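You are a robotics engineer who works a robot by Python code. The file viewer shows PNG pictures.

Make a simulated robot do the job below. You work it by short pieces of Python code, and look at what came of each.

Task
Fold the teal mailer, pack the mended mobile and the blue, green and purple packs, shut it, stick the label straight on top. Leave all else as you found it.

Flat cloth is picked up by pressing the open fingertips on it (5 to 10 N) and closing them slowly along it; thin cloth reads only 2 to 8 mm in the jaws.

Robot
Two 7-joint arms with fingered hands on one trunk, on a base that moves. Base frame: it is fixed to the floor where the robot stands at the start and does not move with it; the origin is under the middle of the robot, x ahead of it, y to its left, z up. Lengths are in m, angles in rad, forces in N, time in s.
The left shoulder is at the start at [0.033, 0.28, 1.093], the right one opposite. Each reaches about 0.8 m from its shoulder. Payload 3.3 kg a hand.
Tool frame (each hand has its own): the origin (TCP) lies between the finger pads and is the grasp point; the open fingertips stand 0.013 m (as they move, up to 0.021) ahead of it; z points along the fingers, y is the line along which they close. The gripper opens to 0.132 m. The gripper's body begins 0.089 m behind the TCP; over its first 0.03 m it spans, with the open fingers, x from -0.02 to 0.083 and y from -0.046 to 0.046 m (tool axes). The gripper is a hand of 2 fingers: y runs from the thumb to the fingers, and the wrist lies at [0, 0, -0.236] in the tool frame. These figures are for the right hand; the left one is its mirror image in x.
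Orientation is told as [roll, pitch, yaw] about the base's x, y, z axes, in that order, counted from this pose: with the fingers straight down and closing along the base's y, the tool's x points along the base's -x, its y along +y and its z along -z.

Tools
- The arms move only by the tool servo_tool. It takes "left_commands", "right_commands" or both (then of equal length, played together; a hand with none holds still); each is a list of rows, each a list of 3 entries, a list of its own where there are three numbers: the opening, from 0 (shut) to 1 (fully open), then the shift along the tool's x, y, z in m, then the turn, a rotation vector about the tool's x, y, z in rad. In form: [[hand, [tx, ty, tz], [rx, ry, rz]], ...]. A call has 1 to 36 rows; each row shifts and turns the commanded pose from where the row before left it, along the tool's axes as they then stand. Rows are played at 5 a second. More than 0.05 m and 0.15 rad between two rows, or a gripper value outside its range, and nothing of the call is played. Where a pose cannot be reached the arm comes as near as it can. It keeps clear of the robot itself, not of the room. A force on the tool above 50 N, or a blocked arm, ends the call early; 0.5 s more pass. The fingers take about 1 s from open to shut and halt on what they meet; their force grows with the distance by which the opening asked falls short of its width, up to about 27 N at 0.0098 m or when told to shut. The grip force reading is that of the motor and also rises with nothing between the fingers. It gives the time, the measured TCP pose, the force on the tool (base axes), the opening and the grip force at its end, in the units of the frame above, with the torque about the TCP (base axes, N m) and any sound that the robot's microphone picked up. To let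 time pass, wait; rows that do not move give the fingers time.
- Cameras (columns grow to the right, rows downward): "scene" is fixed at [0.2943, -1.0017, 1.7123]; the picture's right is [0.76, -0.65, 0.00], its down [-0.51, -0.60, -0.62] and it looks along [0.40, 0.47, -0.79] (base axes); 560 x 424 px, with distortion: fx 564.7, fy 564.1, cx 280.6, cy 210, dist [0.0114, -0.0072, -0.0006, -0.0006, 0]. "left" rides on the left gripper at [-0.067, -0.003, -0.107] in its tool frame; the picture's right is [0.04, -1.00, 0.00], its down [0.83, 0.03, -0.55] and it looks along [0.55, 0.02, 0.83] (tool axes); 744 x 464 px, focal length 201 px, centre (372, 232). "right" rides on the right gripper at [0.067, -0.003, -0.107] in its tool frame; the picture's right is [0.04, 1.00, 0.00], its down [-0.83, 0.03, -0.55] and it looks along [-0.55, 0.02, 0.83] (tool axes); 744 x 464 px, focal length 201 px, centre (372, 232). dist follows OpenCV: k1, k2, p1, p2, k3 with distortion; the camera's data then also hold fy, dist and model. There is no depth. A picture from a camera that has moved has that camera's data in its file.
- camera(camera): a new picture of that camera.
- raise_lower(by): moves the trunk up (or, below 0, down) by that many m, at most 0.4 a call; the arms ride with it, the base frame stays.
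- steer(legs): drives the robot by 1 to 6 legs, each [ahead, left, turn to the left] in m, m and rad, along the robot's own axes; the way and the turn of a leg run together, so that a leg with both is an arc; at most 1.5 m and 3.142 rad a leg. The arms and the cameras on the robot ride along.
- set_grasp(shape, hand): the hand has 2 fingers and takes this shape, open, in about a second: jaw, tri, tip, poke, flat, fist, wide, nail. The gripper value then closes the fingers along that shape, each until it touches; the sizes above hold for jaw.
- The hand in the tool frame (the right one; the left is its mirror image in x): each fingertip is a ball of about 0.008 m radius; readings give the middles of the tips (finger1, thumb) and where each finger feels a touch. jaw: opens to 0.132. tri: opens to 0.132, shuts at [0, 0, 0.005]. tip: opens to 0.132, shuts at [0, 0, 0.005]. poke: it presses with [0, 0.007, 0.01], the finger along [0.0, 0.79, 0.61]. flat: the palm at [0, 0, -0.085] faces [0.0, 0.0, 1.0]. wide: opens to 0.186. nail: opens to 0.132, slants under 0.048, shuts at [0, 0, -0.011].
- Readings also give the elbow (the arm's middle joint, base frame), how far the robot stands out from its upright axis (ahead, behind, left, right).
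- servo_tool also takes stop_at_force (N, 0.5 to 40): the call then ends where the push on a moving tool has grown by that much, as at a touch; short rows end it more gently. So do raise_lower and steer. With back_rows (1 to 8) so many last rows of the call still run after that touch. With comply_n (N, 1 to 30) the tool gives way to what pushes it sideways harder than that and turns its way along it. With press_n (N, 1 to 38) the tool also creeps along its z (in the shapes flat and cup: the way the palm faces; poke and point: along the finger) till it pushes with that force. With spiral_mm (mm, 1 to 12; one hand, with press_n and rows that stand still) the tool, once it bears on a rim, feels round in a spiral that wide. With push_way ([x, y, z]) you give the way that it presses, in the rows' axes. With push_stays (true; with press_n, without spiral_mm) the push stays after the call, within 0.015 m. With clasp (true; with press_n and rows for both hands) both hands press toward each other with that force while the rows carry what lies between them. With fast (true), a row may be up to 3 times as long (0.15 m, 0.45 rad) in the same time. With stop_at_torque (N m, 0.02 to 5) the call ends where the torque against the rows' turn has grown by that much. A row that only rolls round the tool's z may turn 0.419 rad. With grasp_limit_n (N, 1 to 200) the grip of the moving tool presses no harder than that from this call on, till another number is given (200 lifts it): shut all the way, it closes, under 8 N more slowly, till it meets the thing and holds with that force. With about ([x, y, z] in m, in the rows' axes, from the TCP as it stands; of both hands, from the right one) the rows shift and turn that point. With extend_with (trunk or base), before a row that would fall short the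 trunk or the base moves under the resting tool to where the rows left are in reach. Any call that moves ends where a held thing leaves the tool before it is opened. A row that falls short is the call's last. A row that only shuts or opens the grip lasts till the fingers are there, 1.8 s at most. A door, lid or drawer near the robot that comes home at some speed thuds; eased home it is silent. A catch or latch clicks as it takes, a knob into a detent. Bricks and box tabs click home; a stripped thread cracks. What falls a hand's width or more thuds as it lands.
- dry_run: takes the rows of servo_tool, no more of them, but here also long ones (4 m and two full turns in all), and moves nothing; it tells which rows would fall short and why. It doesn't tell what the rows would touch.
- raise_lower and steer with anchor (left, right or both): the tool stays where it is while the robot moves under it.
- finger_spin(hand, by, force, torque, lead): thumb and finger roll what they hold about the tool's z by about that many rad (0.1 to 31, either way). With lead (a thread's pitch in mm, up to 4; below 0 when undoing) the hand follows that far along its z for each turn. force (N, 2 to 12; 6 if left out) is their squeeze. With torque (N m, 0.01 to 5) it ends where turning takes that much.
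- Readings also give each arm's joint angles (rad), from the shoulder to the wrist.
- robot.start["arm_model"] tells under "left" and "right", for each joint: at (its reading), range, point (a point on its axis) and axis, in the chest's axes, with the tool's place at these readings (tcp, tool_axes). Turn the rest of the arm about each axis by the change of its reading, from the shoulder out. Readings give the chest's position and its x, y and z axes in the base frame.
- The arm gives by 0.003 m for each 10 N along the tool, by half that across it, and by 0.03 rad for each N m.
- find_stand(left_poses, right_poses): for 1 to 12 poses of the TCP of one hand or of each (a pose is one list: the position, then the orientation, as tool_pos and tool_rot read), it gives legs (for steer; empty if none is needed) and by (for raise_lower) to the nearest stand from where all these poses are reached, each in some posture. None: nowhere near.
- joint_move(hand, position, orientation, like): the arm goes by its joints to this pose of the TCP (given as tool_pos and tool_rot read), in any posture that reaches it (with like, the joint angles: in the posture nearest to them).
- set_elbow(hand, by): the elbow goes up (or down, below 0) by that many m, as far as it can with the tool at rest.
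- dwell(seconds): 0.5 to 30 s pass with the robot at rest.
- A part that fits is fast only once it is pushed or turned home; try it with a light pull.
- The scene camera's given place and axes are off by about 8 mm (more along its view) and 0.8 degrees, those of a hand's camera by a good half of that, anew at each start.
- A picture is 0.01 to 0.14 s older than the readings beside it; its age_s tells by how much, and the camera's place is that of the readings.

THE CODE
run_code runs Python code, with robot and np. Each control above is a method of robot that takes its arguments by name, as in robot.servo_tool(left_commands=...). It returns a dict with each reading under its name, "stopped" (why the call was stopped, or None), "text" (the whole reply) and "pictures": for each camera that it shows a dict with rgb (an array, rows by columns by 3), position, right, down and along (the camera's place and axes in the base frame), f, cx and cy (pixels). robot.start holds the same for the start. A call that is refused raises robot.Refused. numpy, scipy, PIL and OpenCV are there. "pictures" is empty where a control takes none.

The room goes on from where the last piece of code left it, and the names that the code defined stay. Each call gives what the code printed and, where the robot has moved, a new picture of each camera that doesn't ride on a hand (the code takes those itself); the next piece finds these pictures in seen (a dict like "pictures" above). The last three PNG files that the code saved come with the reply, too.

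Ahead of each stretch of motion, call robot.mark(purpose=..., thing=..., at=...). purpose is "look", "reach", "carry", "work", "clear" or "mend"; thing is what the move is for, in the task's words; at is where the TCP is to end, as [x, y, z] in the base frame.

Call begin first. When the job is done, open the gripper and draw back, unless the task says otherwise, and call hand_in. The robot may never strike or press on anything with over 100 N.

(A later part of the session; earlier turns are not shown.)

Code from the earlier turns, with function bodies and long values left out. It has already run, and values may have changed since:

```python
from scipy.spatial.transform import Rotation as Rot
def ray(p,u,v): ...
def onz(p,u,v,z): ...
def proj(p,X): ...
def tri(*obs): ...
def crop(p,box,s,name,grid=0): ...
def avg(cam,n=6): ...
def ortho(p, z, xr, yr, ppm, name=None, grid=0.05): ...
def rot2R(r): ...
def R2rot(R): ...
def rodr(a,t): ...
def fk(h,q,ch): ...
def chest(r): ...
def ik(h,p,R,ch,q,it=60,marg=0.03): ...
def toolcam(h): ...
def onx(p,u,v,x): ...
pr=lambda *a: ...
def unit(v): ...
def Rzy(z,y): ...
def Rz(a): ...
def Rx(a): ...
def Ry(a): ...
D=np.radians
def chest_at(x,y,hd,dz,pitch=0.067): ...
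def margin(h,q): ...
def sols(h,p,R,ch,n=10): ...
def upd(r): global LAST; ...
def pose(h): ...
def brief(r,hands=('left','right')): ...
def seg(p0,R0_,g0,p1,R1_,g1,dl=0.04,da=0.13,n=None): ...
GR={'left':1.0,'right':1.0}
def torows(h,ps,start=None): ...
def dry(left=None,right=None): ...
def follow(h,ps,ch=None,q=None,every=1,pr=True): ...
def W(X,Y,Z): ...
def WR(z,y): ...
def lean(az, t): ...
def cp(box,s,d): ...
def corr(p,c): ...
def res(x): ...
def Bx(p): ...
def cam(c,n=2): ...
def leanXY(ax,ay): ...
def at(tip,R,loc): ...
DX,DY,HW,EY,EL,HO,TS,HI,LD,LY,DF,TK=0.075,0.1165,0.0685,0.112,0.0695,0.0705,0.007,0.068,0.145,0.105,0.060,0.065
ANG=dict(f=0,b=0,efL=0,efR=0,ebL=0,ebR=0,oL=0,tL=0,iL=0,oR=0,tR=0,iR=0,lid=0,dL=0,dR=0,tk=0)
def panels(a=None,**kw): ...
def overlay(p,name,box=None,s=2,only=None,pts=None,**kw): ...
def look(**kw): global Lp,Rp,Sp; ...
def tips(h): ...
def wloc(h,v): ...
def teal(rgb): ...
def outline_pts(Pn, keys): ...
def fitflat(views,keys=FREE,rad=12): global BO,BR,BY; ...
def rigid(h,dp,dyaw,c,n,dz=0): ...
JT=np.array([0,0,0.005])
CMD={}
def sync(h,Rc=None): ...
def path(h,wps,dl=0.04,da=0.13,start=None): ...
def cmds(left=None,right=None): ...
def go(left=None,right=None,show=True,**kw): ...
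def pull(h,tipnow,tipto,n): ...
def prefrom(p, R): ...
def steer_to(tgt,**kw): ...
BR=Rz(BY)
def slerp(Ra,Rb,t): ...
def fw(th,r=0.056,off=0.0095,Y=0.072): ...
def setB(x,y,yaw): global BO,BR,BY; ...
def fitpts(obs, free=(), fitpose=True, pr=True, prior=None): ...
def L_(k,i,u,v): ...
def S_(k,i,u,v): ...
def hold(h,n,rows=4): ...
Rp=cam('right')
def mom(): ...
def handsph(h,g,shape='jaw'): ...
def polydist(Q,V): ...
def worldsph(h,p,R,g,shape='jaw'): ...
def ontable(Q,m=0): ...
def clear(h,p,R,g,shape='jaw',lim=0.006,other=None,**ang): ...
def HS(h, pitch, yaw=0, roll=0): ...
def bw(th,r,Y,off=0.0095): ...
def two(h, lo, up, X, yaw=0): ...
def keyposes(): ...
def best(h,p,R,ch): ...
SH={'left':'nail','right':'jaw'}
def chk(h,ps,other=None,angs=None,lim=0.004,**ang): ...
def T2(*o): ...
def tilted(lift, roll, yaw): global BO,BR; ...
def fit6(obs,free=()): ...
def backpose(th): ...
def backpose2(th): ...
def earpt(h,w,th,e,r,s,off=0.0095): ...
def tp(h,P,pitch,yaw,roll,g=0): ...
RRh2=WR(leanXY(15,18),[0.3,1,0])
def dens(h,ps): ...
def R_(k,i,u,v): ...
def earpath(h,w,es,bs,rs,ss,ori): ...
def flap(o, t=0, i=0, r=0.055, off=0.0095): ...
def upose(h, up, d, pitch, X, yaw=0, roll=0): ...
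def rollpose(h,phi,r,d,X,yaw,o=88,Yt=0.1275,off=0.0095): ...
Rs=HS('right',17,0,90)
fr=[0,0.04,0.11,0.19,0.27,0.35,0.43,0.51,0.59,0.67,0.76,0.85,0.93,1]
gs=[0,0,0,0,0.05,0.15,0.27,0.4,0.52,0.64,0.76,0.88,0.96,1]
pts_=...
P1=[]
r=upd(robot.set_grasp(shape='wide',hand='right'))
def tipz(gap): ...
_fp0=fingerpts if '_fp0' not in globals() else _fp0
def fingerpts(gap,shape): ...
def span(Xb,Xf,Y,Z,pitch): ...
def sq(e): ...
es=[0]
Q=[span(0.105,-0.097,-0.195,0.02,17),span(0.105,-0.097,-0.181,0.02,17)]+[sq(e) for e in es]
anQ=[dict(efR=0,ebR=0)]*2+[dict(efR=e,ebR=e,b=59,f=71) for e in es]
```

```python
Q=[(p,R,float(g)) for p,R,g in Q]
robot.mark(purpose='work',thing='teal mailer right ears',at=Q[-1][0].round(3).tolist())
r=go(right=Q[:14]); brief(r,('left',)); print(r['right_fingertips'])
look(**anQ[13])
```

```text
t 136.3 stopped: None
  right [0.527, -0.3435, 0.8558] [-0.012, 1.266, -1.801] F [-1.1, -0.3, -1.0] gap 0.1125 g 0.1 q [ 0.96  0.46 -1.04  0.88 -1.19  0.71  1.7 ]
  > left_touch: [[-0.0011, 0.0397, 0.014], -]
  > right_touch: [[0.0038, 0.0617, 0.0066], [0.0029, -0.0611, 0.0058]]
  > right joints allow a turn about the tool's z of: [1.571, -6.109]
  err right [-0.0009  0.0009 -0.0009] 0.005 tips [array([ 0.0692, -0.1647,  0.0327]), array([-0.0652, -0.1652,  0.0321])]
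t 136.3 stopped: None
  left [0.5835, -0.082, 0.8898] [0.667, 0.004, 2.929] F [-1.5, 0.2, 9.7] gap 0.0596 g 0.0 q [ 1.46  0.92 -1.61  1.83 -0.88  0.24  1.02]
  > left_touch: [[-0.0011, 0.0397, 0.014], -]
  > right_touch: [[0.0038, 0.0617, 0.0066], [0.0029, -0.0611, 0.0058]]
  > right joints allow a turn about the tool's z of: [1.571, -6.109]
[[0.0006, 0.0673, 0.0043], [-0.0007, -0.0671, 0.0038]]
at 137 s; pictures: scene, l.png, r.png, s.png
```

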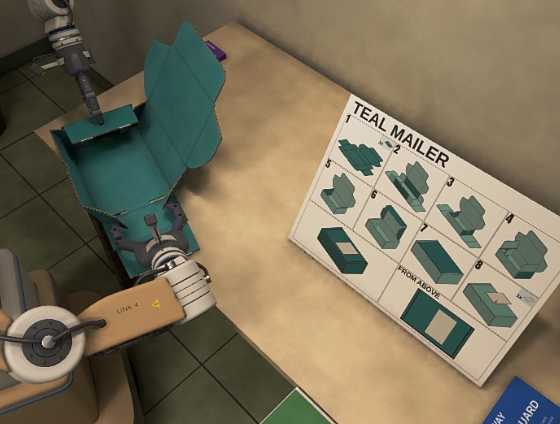

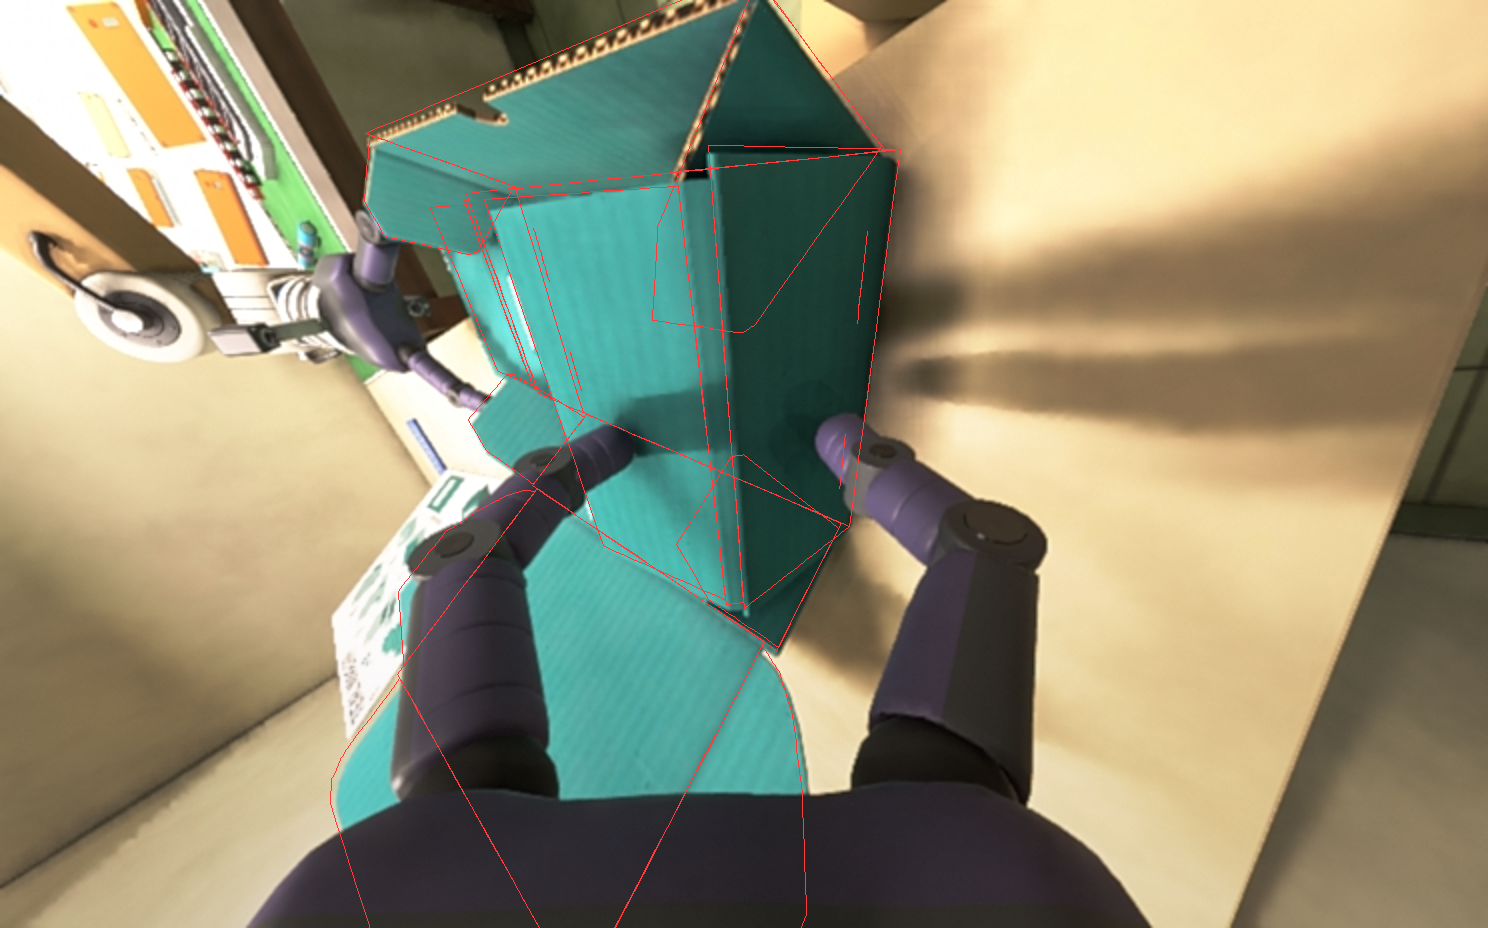

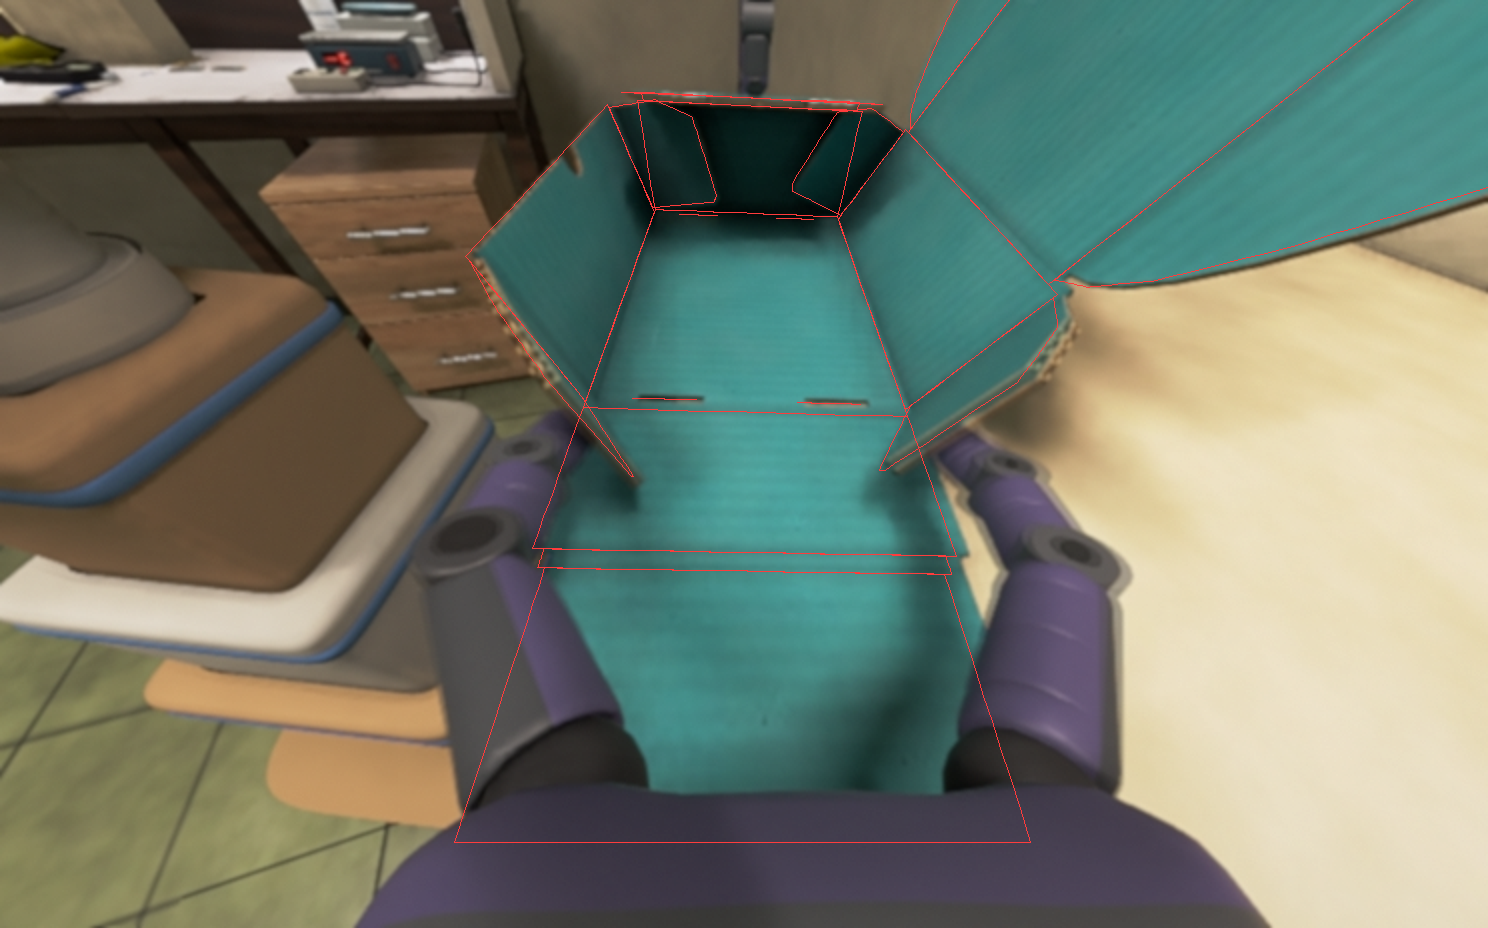

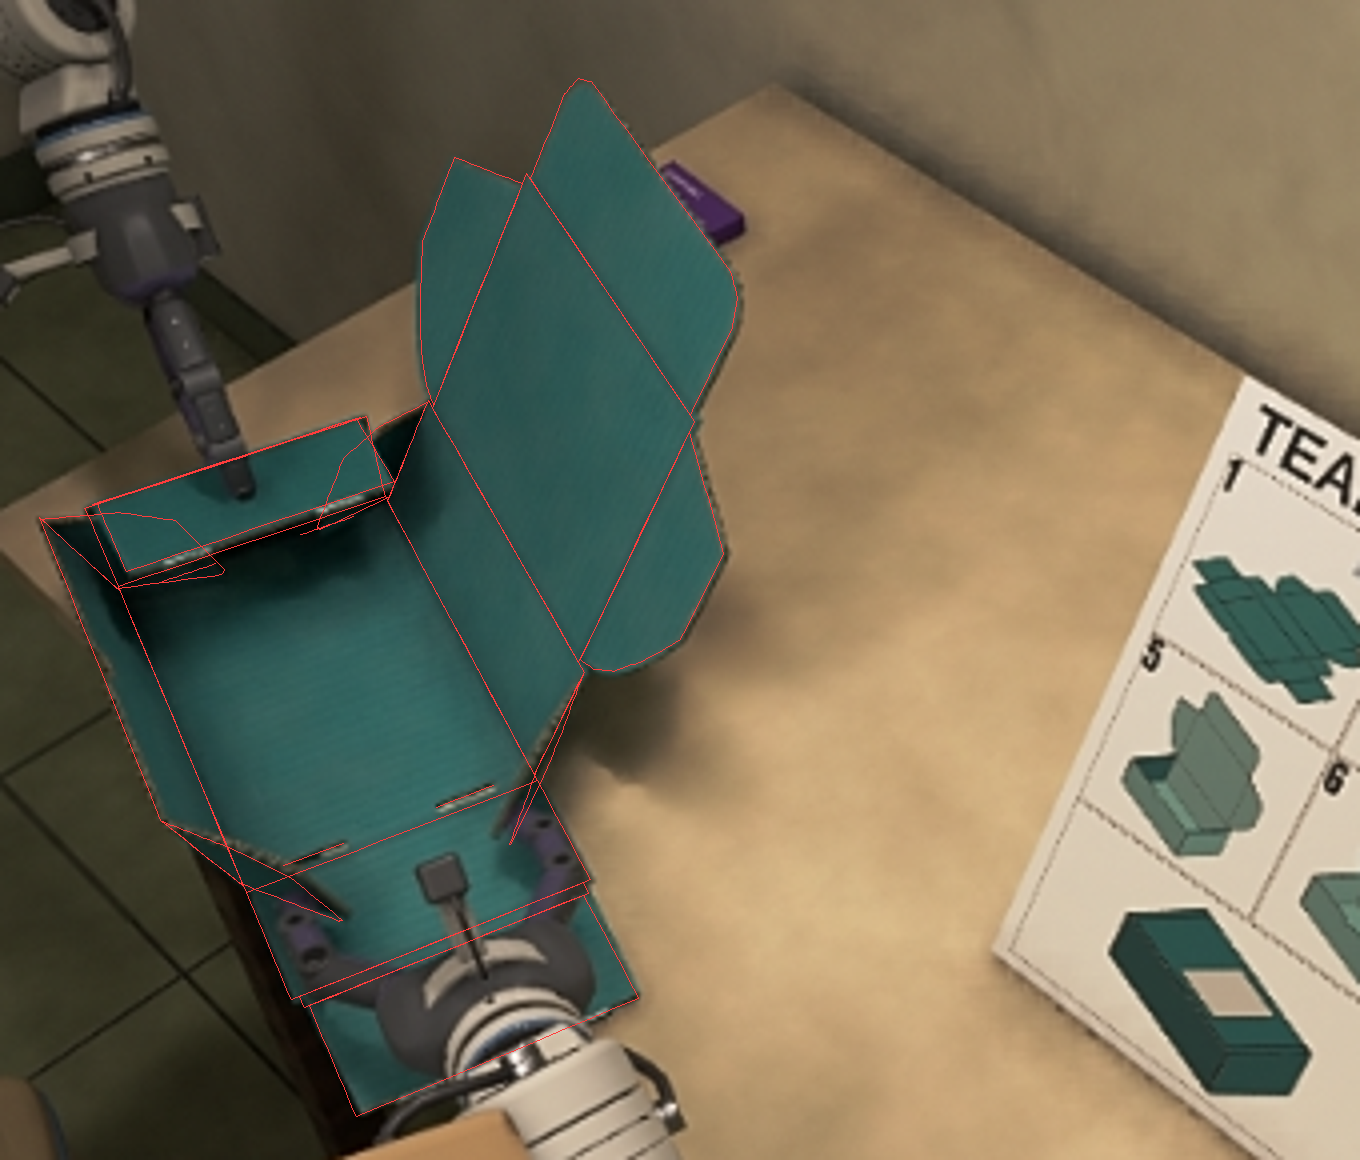

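```python
Q2=Q[14:]+[tuple(sq(135)[:2])+(float(sq(135)[2]),)]
r=go(right=Q2); brief(r,('left',)); print(r['right_fingertips'])
look(efR=135,ebR=135)
```

```text
t 141.4 stopped: None
  right [0.5442, -0.2658, 0.862] [0.001, 1.241, -1.783] F [0.0, 0.0, 0.3] gap 0.056 g 2.6 q [ 0.89  0.35 -0.92  1.04 -1.11  0.46  1.85]
  > left_touch: [[-0.0005, 0.0381, 0.0144], -]
  > right_touch: [[-0.005, 0.033, 0.0131], [0.0051, -0.0423, 0.0126]]
  > right joints allow a turn about the tool's z of: [1.396, -6.109]
  err right [-0.0009 -0.001  -0.0003] 0.003 tips [array([ 0.035 , -0.085 ,  0.0387]), array([-0.0358, -0.0851,  0.0383])]
t 141.4 stopped: None
  left [0.5835, -0.0821, 0.8898] [0.667, 0.004, 2.929] F [-1.7, -0.9, 9.4] gap 0.0591 g 0.2 q [ 1.46  0.92 -1.61  1.83 -0.88  0.24  1.02]
  > left_touch: [[-0.0005, 0.0381, 0.0144], -]
  > right_touch: [[-0.005, 0.033, 0.0131], [0.0051, -0.0423, 0.0126]]
  > right joints allow a turn about the tool's z of: [1.396, -6.109]
[[0.0002, 0.0329, 0.0043], [-0.0001, -0.0379, 0.0045]]
at 142 s; pictures: scene, l.png, r.png, s.png
```

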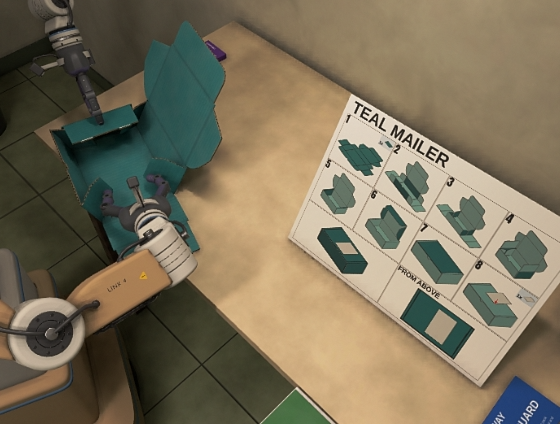

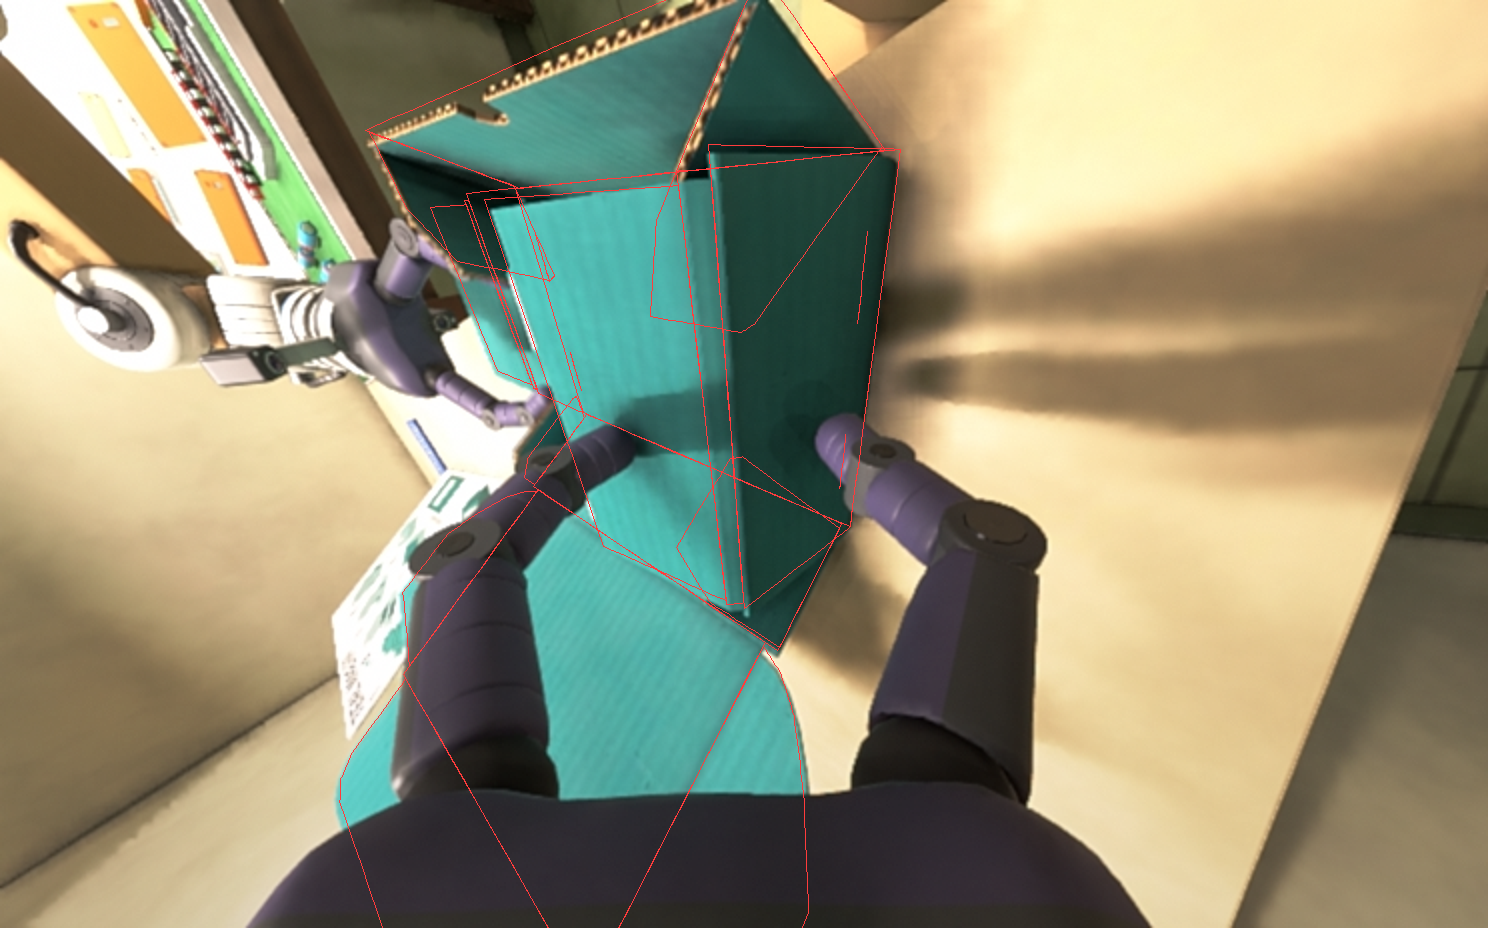

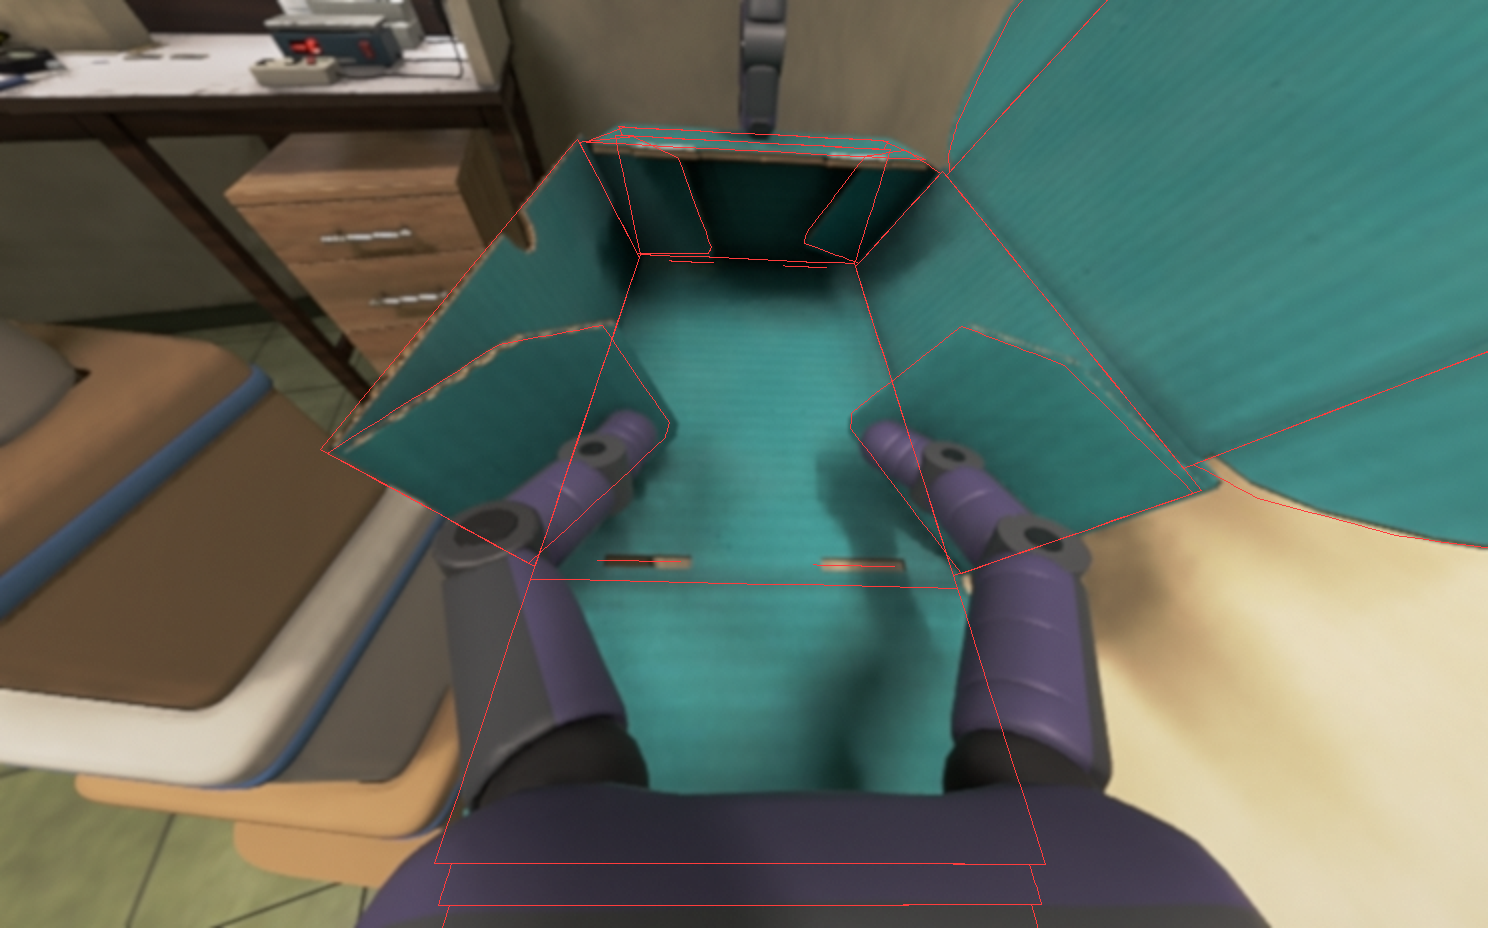

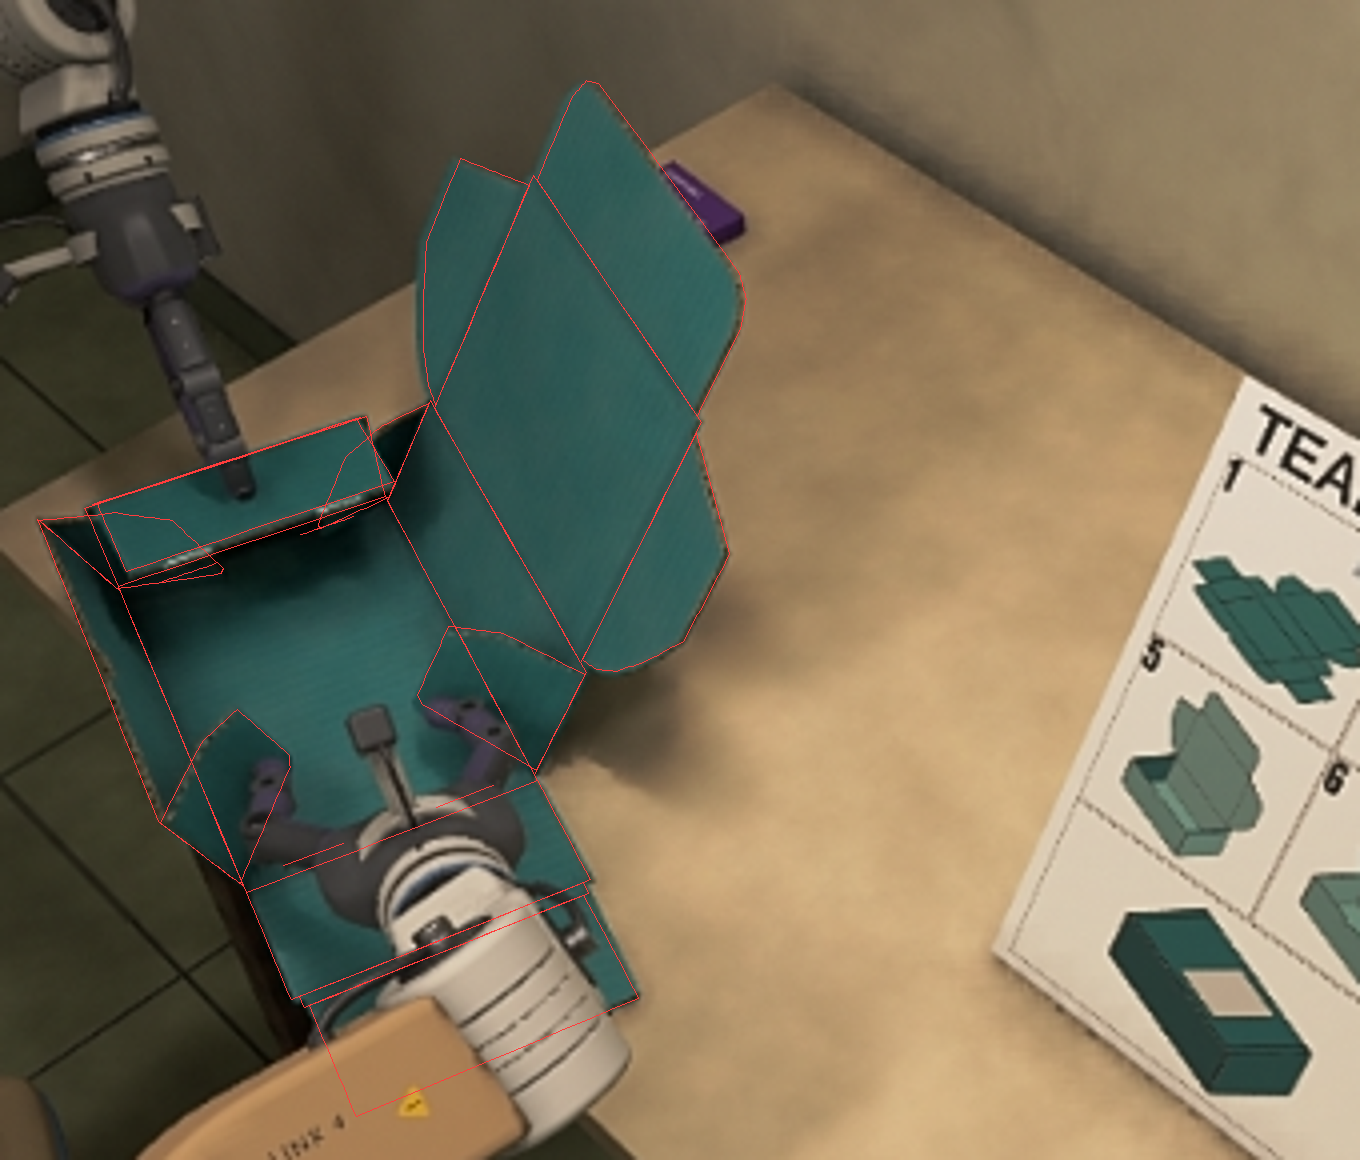

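```python
def spn(Xb,Xf,Y,Z,pitch):
    p,R,g=span(Xb,Xf,Y,Z,pitch); return p,R,float(g)
K1=[spn(0.042,-0.038,-0.098,0.043,18),spn(0.046,-0.04,-0.112,0.05,16),spn(0.052,-0.043,-0.123,0.06,14),spn(0.058,-0.046,-0.128,0.073,12),spn(0.062,-0.049,-0.127,0.086,10),spn(0.065,-0.05,-0.123,0.095,9),spn(0.065,-0.05,-0.12,0.096,8)]
chk('right',K1,other=[(*pose('left'),GR['left'])],angs=[dict(efR=e,ebR=e) for e in (120,102,88,80,67,67,67)],lim=0.003)
follow('right',K1,every=3)
robot.mark(purpose='reach',thing='teal mailer right ears (top edges)',at=K1[-1][0].round(3).tolist())
r=go(right=K1); brief(r,('left',)); print(r['right_fingertips'])
ANG.update(efR=67,ebR=67)
look()
```

```text
right 1 efR:Ttip1 ebR:Ftip2
   right 2 efR:Ttip0 ebR:Ftip0
   right 3 efR:Ttip-2 ebR:Ftip-2
   right 4 ebR:Fdist1
0 [ 0.9   0.36 -0.94  1.   -1.13  0.52  1.82] e 0.0 m 0.33 elb [ 0.28 -0.55  1.03]
3 [ 0.94  0.42 -0.93  0.95 -1.19  0.68  1.77] e 0.0002 m 0.28 elb [ 0.27 -0.57  1.04]
6 [ 0.93  0.41 -0.89  0.97 -1.19  0.71  1.79] e 0.0001 m 0.28 elb [ 0.27 -0.57  1.04]
t 144.0 stopped: None
  right [0.5425, -0.3027, 0.9176] [0.008, 1.431, -1.781] F [0.2, -0.7, -0.8] gap 0.0974 g 0.1 q [ 0.9   0.42 -0.86  1.01 -1.19  0.68  1.81]
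  > left_touch: [[-0.001, 0.0378, 0.0142], -]
  > right joints allow a turn about the tool's z of: [1.396, -6.283]
  err right [ 0.0007 -0.0008 -0.0012] 0.003 tips [array([ 0.0662, -0.1203,  0.0945]), array([-0.0498, -0.1205,  0.0941])]
t 144.0 stopped: None
  left [0.5835, -0.0825, 0.8893] [0.667, 0.004, 2.929] F [-2.8, -0.8, 9.0] gap 0.0593 g 0.1 q [ 1.46  0.92 -1.61  1.82 -0.88  0.24  1.02]
  > left_touch: [[-0.001, 0.0378, 0.0142], -]
  > right joints allow a turn about the tool's z of: [1.396, -6.283]
[[-0.0003, 0.0578, 0.0056], [-0.0006, -0.0582, 0.0051]]
at 144 s; pictures: scene, l.png, r.png, s.png
```

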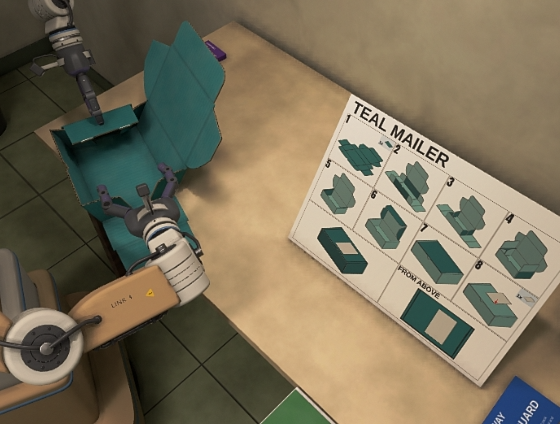

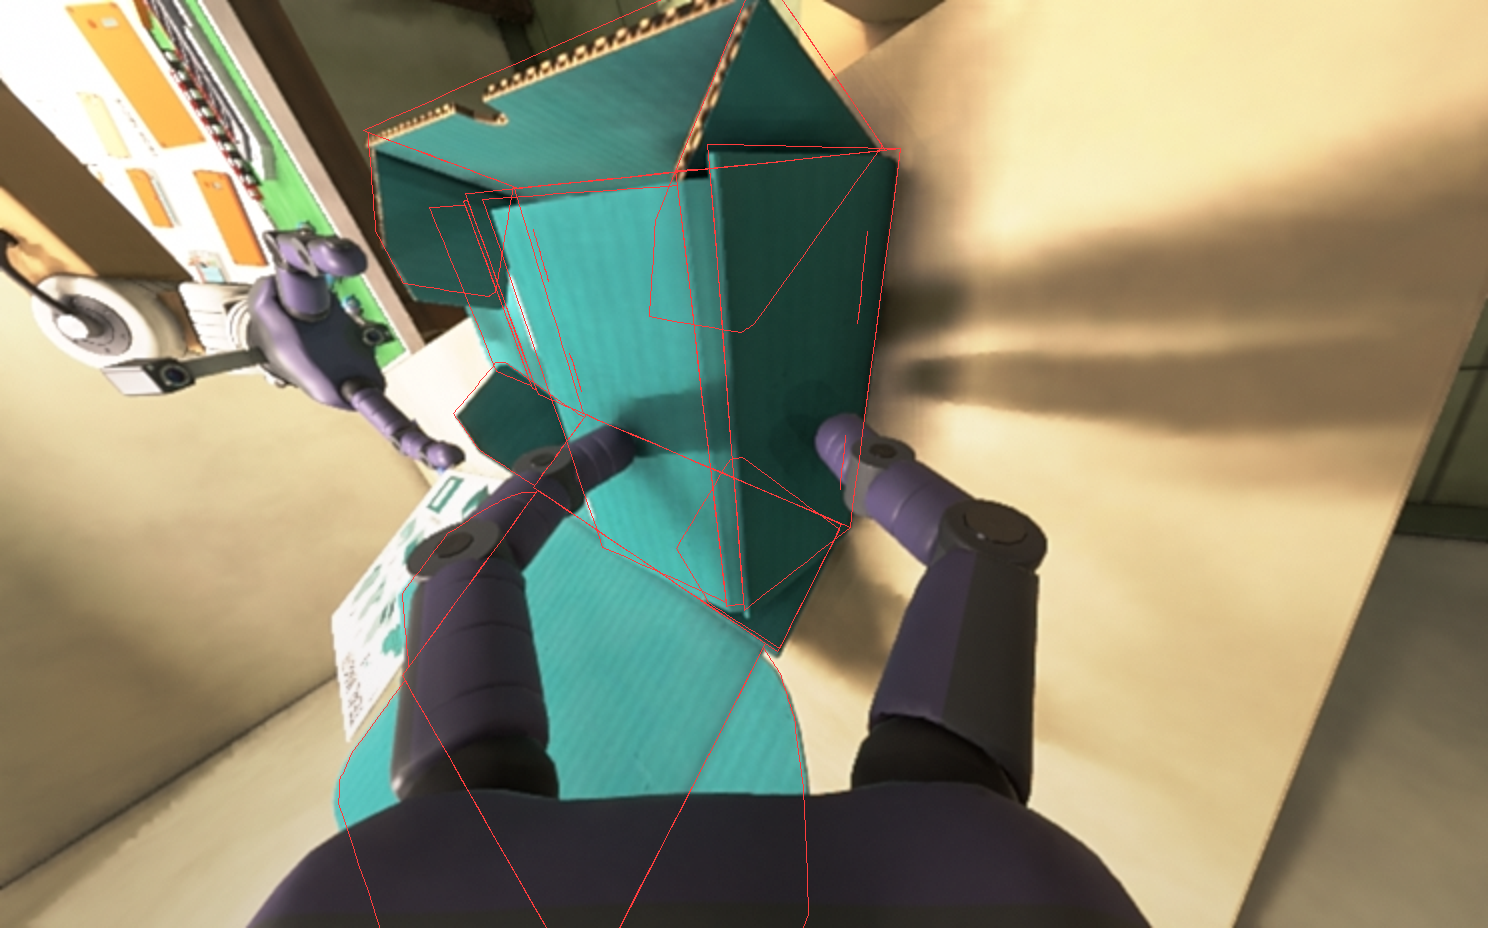

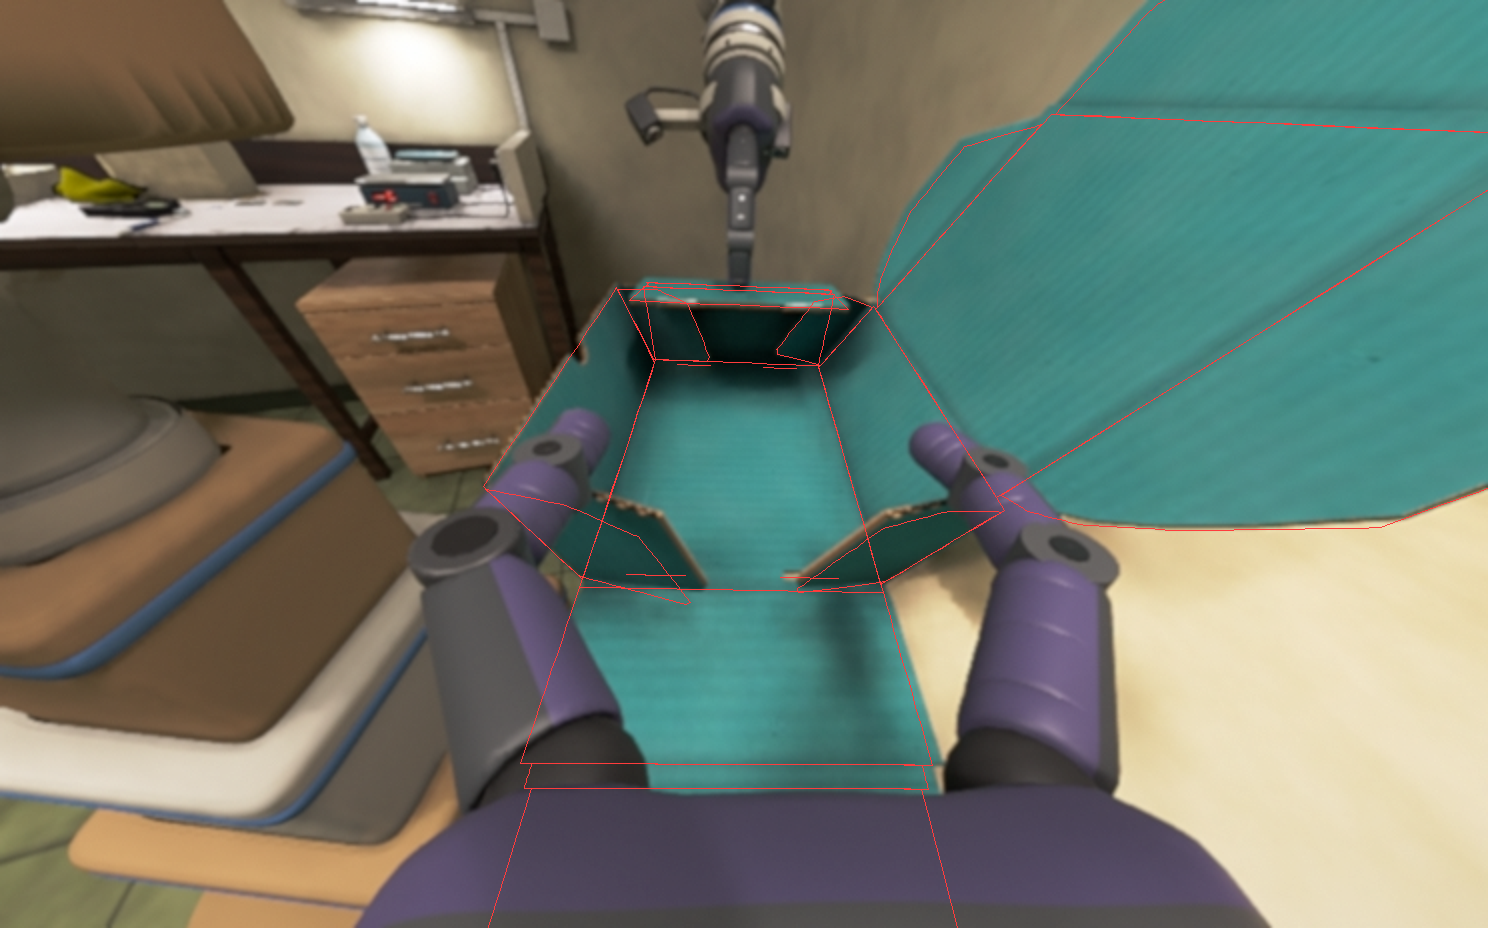

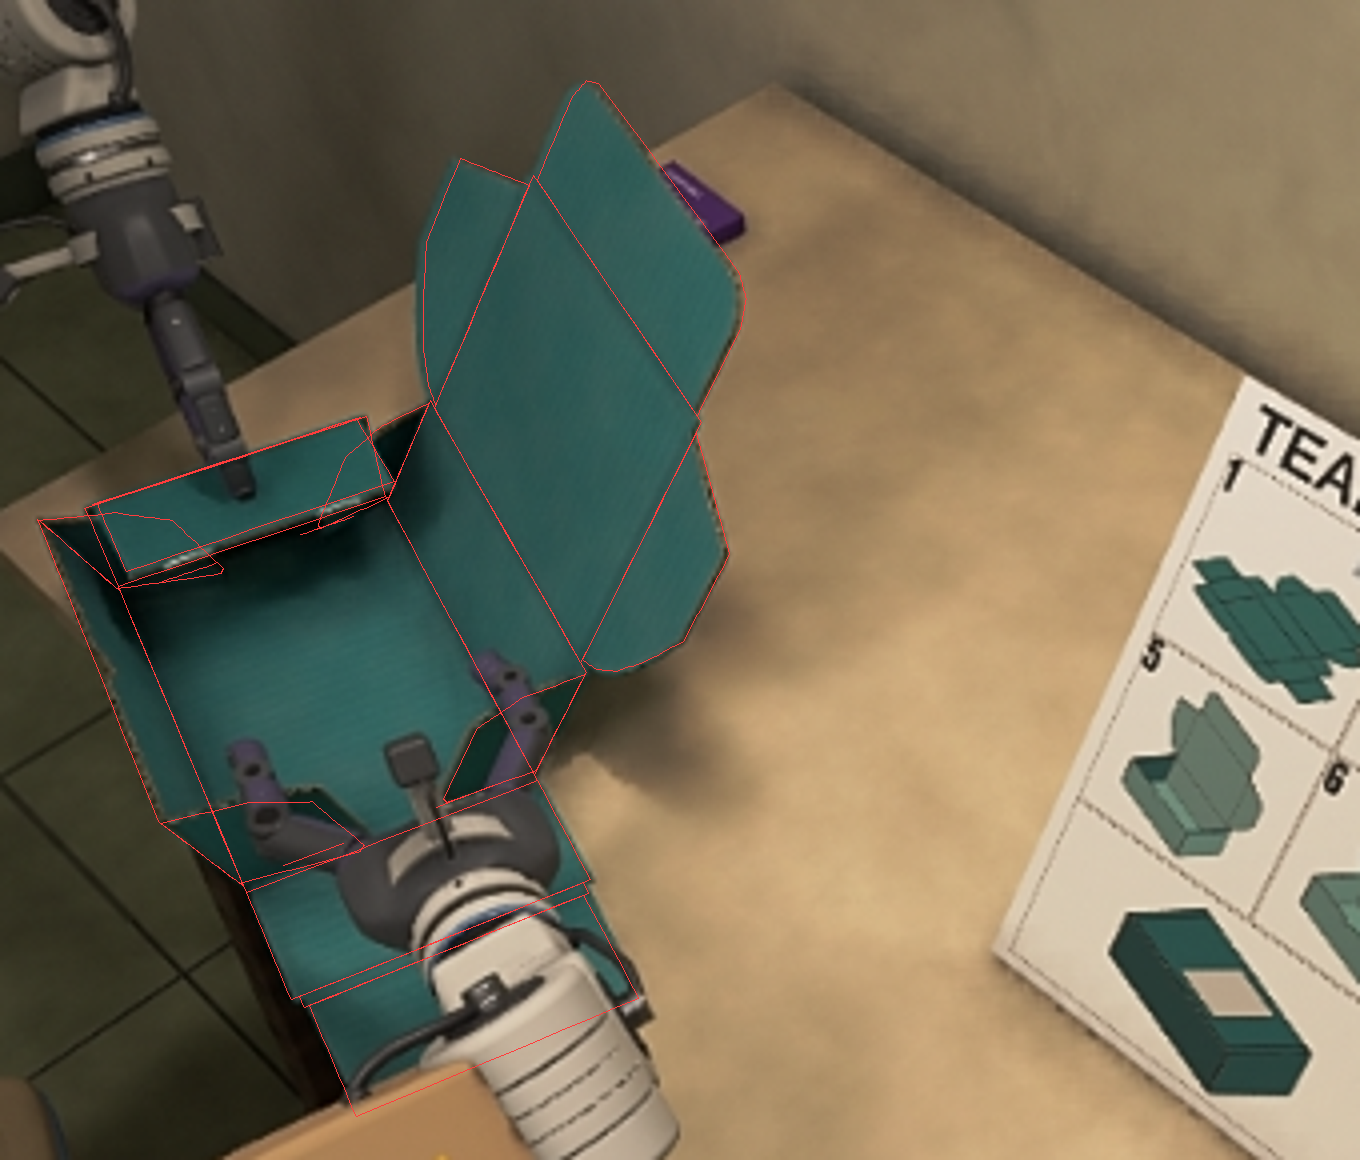

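```python
fitpts([R_('efR',3,660,513),R_('efR',2,707,583),R_('ebR',3,886,510),R_('ebR',2,797,580),R_('oR',3,942,766),R_('f',2,617,288),R_('b',2,876,306),L_('efR',3,413,298),L_('ebR',3,455,414),L_('ebR',2,497,366),L_('oL',0,893,160),S_('iR',2,638,999),S_('dL',5,460,161),S_('dR',5,729,553),S_('f',3,163,823),S_('f',2,39,521)],free=('f','b','efR','ebR'))
p,R=pose('right')
for u,v in ((547,448),(467,543),(995,462),(1068,548)):
    o,d=ray(Rp,u/2-.5,v/2-.5); o=R.T@(o-p); d=R.T@d; print((o+d*(0.011-o[0])/d[0]).round(4))
print(fingerpts(0.1/0.186*0.132,'wide'))
Pn=panels(); print(Pn['efR'].round(4),Pn['ebR'].round(4))
```

```text
pose [ 0.5637 -0.1798 -0.212 ] {'f': 69.6, 'b': 58.7, 'efR': 75.7, 'ebR': 71.7} res [   0.1    0.6    0.3   -1.1   -1.8    3.2    0.9   -0.8 -206.5    1.     0.9    0.4    0.1   -0.1   -0.7   -0.9    0.2    1.2    0.9   -0.2    1.    -0.3
    2.1   -0.6    0.1   -1.     0.9   -0.4    0.5   -0.3    0.8   -0.3]
[ 0.011  -0.0598 -0.016 ]
[ 0.011  -0.0613 -0.0512]
[ 0.011   0.0616 -0.0165]
[ 0.011   0.0599 -0.0488]
(array([ 0.031, -0.089]), array([ 0.0614, -0.0519]), array([ 0.0587, -0.016 ]), array([0.058, 0.005]))
[[-0.076  -0.112   0.0028]
 [-0.017  -0.1281  0.0248]
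 [-0.0143 -0.1292  0.03  ]
 [-0.0298 -0.1292  0.0717]
 [-0.0573 -0.1229  0.0748]
 [-0.0984 -0.112   0.0628]] [[ 0.0766 -0.112   0.0026]
 [ 0.0238 -0.1324  0.0346]
 [ 0.0223 -0.1338  0.0403]
 [ 0.0454 -0.1338  0.0783]
 [ 0.0726 -0.1258  0.0764]
 [ 0.1098 -0.112   0.0572]]
at 144 s; pictures: none, as the robot has not moved
```

```python
def lateral(gap,zt):
    P=np.array(_fp0(max(gap,1e-4),'jaw')); return float(np.interp(zt,P[:,1],P[:,0]))
def kpose(tau,dz=0,Yc=-0.126,zt=-0.021,end=88):
    out=[]
    for w,a0,n_ in (('b',58.7,0.0475),('f',69.6,0.0485)):
        a=D(a0+tau*(end-a0)); X=DX+0.061*np.cos(a)-n_*np.sin(a); Z=0.061*np.sin(a)+n_*np.cos(a); t=a-D(62)
        out.append([(X-0.0105*np.sin(t))*(1 if w=='b' else -1),Z+0.0105*np.cos(t)])
    b_,f_=np.array(out); hs=(b_[0]-f_[0])/2; gg=np.linspace(0.002,0.13,129)
    gap=float(np.interp(hs,[lateral(g,zt) for g in gg[:105]],gg[:105]))
    R=HS('right',8,0,90-np.degrees(np.arctan2(b_[1]-f_[1],2*hs)))
    return at(W((b_[0]+f_[0])/2,Yc,(b_[1]+f_[1])/2+dz),R,[0,0,zt]),R,gap/0.186
for t_ in np.linspace(0,1,6): p,R,g=kpose(t_); print(t_,Bx(p).round(4),round(g*0.186,4))
g_=GR['right']
ps=[kpose(0,0.007)[:2]+(g_,),kpose(0,0.003)[:2]+(g_,),kpose(0,0.0)[:2]+(g_,),kpose(0,-0.002)[:2]+(g_,),kpose(0,-0.004)[:2]+(g_,)]
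print(Bx(CMD['right'][0]))
robot.mark(purpose='work',thing='teal mailer front and back walls',at=kpose(1)[0].round(3).tolist())
r=go(right=ps,stop_at_force=3); brief(r,('left',)); print(Bx(pose('right')[0]),Bx(CMD['right'][0]))
```

```text
0.0 [ 0.0086 -0.1052  0.083 ] 0.0968
0.2 [ 0.0069 -0.1052  0.0814] 0.0738
0.4 [ 0.0052 -0.1052  0.0792] 0.051
0.6000000000000001 [ 0.0035 -0.1052  0.0764] 0.0288
0.8 [ 0.0019 -0.1052  0.0731] 0.0081
1.0 [ 0.0005 -0.1052  0.0692] 0.002
[ 0.0043 -0.1239  0.0967]
t 146.2 stopped: stopped in row 5 (right hand): the force on the tool changed by as much as was asked; the commanded pose now lies on the row's line, as far along as the tool got
  right [0.5481, -0.2841, 0.9027] [0.141, 1.425, -1.634] F [1.2, -1.3, 1.2] gap 0.0974 g 0.1 q [ 0.93  0.35 -0.92  0.92 -1.16  0.71  1.75]
  > left_touch: [[-0.0013, 0.0386, 0.0139], -]
  > right_touch: [-, [-0.0083, -0.0611, -0.0183]]
  > right joints allow a turn about the tool's z of: [1.571, -6.283]
  > stopped in row 5 (right hand): the force on the tool changed by as much as was asked; the commanded pose now lies on the row's line, as far along as the tool got
  err right [-0.0019  0.0004  0.0016] 0.008 tips [array([ 0.0644, -0.0992,  0.0807]), array([-0.0515, -0.1008,  0.0781])]
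t 146.2 stopped: stopped in row 5 (right hand): the force on the tool changed by as much as was asked; the commanded pose now lies on the row's line, as far along as the tool got
  left [0.5818, -0.0831, 0.8904] [0.667, 0.005, 2.927] F [-2.1, -0.5, 9.2] gap 0.0593 g 0.1 q [ 1.46  0.92 -1.61  1.82 -0.88  0.25  1.02]
  > left_touch: [[-0.0013, 0.0386, 0.0139], -]
  > right_touch: [-, [-0.0083, -0.0611, -0.0183]]
  > right joints allow a turn about the tool's z of: [1.571, -6.283]
  > stopped in row 5 (right hand): the force on the tool changed by as much as was asked; the commanded pose now lies on the row's line, as far along as the tool got
[ 0.0067 -0.1052  0.0806] [ 0.0073 -0.1057  0.0826]
at 146 s; pictures: scene
```

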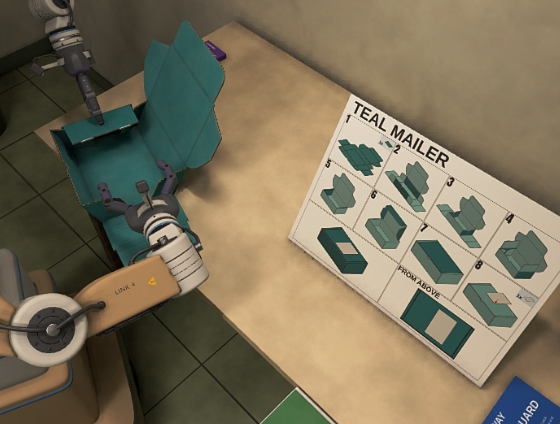

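```python
def kp(tau,dz):
    p,R,g=kpose(tau,dz); dr=D(0.8)*(1-tau); return p,R@Rz(0)@Rot.from_rotvec([0,0,0]).as_matrix()@Rot.from_rotvec(R.T@(BR@[0,dr,0])).as_matrix(),g
T_=kp(0,0); print([Bx(T_[0]+T_[1]@[0,s*0.06,-0.02]).round(4) for s in (1,-1)])
taus=[0,0.05,0.1,0.15,0.2,0.25,0.3,0.35,0.4,0.45]
KK=[kp(t,-0.0022) for t in taus]
sync('left',CMD['left'][1]); pl,Rl=CMD['left']; print(Bx(pl),Bx(pose('left')[0]))
LL=[(pl+[0,0,dz],Rl,GR['left']) for dz in (0.0005,0.002,0.0035,0.0045)]
r=go(left=LL,right=KK,stop_at_force=14)
look(b=72,f=78,efL=100,ebL=100,oL=95)
```

```text
[array([ 0.0687, -0.1248,  0.0863]), array([-0.0513, -0.1252,  0.0852])]
[-0.0031  0.1013  0.064 ] [-0.0027  0.0984  0.0683]
t 148.7 stopped: None
  left [0.5818, -0.0814, 0.8915] [0.66, 0.0, 2.933] F [1.3, 0.6, 4.1] gap 0.057 g 0.1 q [ 1.47  0.92 -1.61  1.83 -0.89  0.24  1.04]
  right [0.5481, -0.2831, 0.8975] [0.23, 1.435, -1.558] F [1.0, -0.6, 2.8] gap 0.0291 g 3.6 q [ 0.91  0.35 -0.92  0.92 -1.14  0.71  1.73]
  > left_touch: [[-0.0001, 0.0346, 0.0143], -]
  > right_touch: [[-0.0078, 0.0458, -0.0383], [-0.0076, -0.0462, -0.0319]]
  > left joints allow a turn about the tool's z of: [4.189, -2.094]
  > right joints allow a turn about the tool's z of: [1.571, -6.283]
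  err left [-0.0002 -0.0013  0.0009] 0.002 tips [array([-0.003 ,  0.069 ,  0.0874]), array([-0.0029,  0.1273,  0.0423])]
  err right [ 0.0019  0.0006 -0.001 ] 0.011 tips [array([ 0.0229, -0.1026,  0.0759]), array([-0.0144, -0.1018,  0.0748])]
at 149 s; pictures: scene, l.png, r.png, s.png
```

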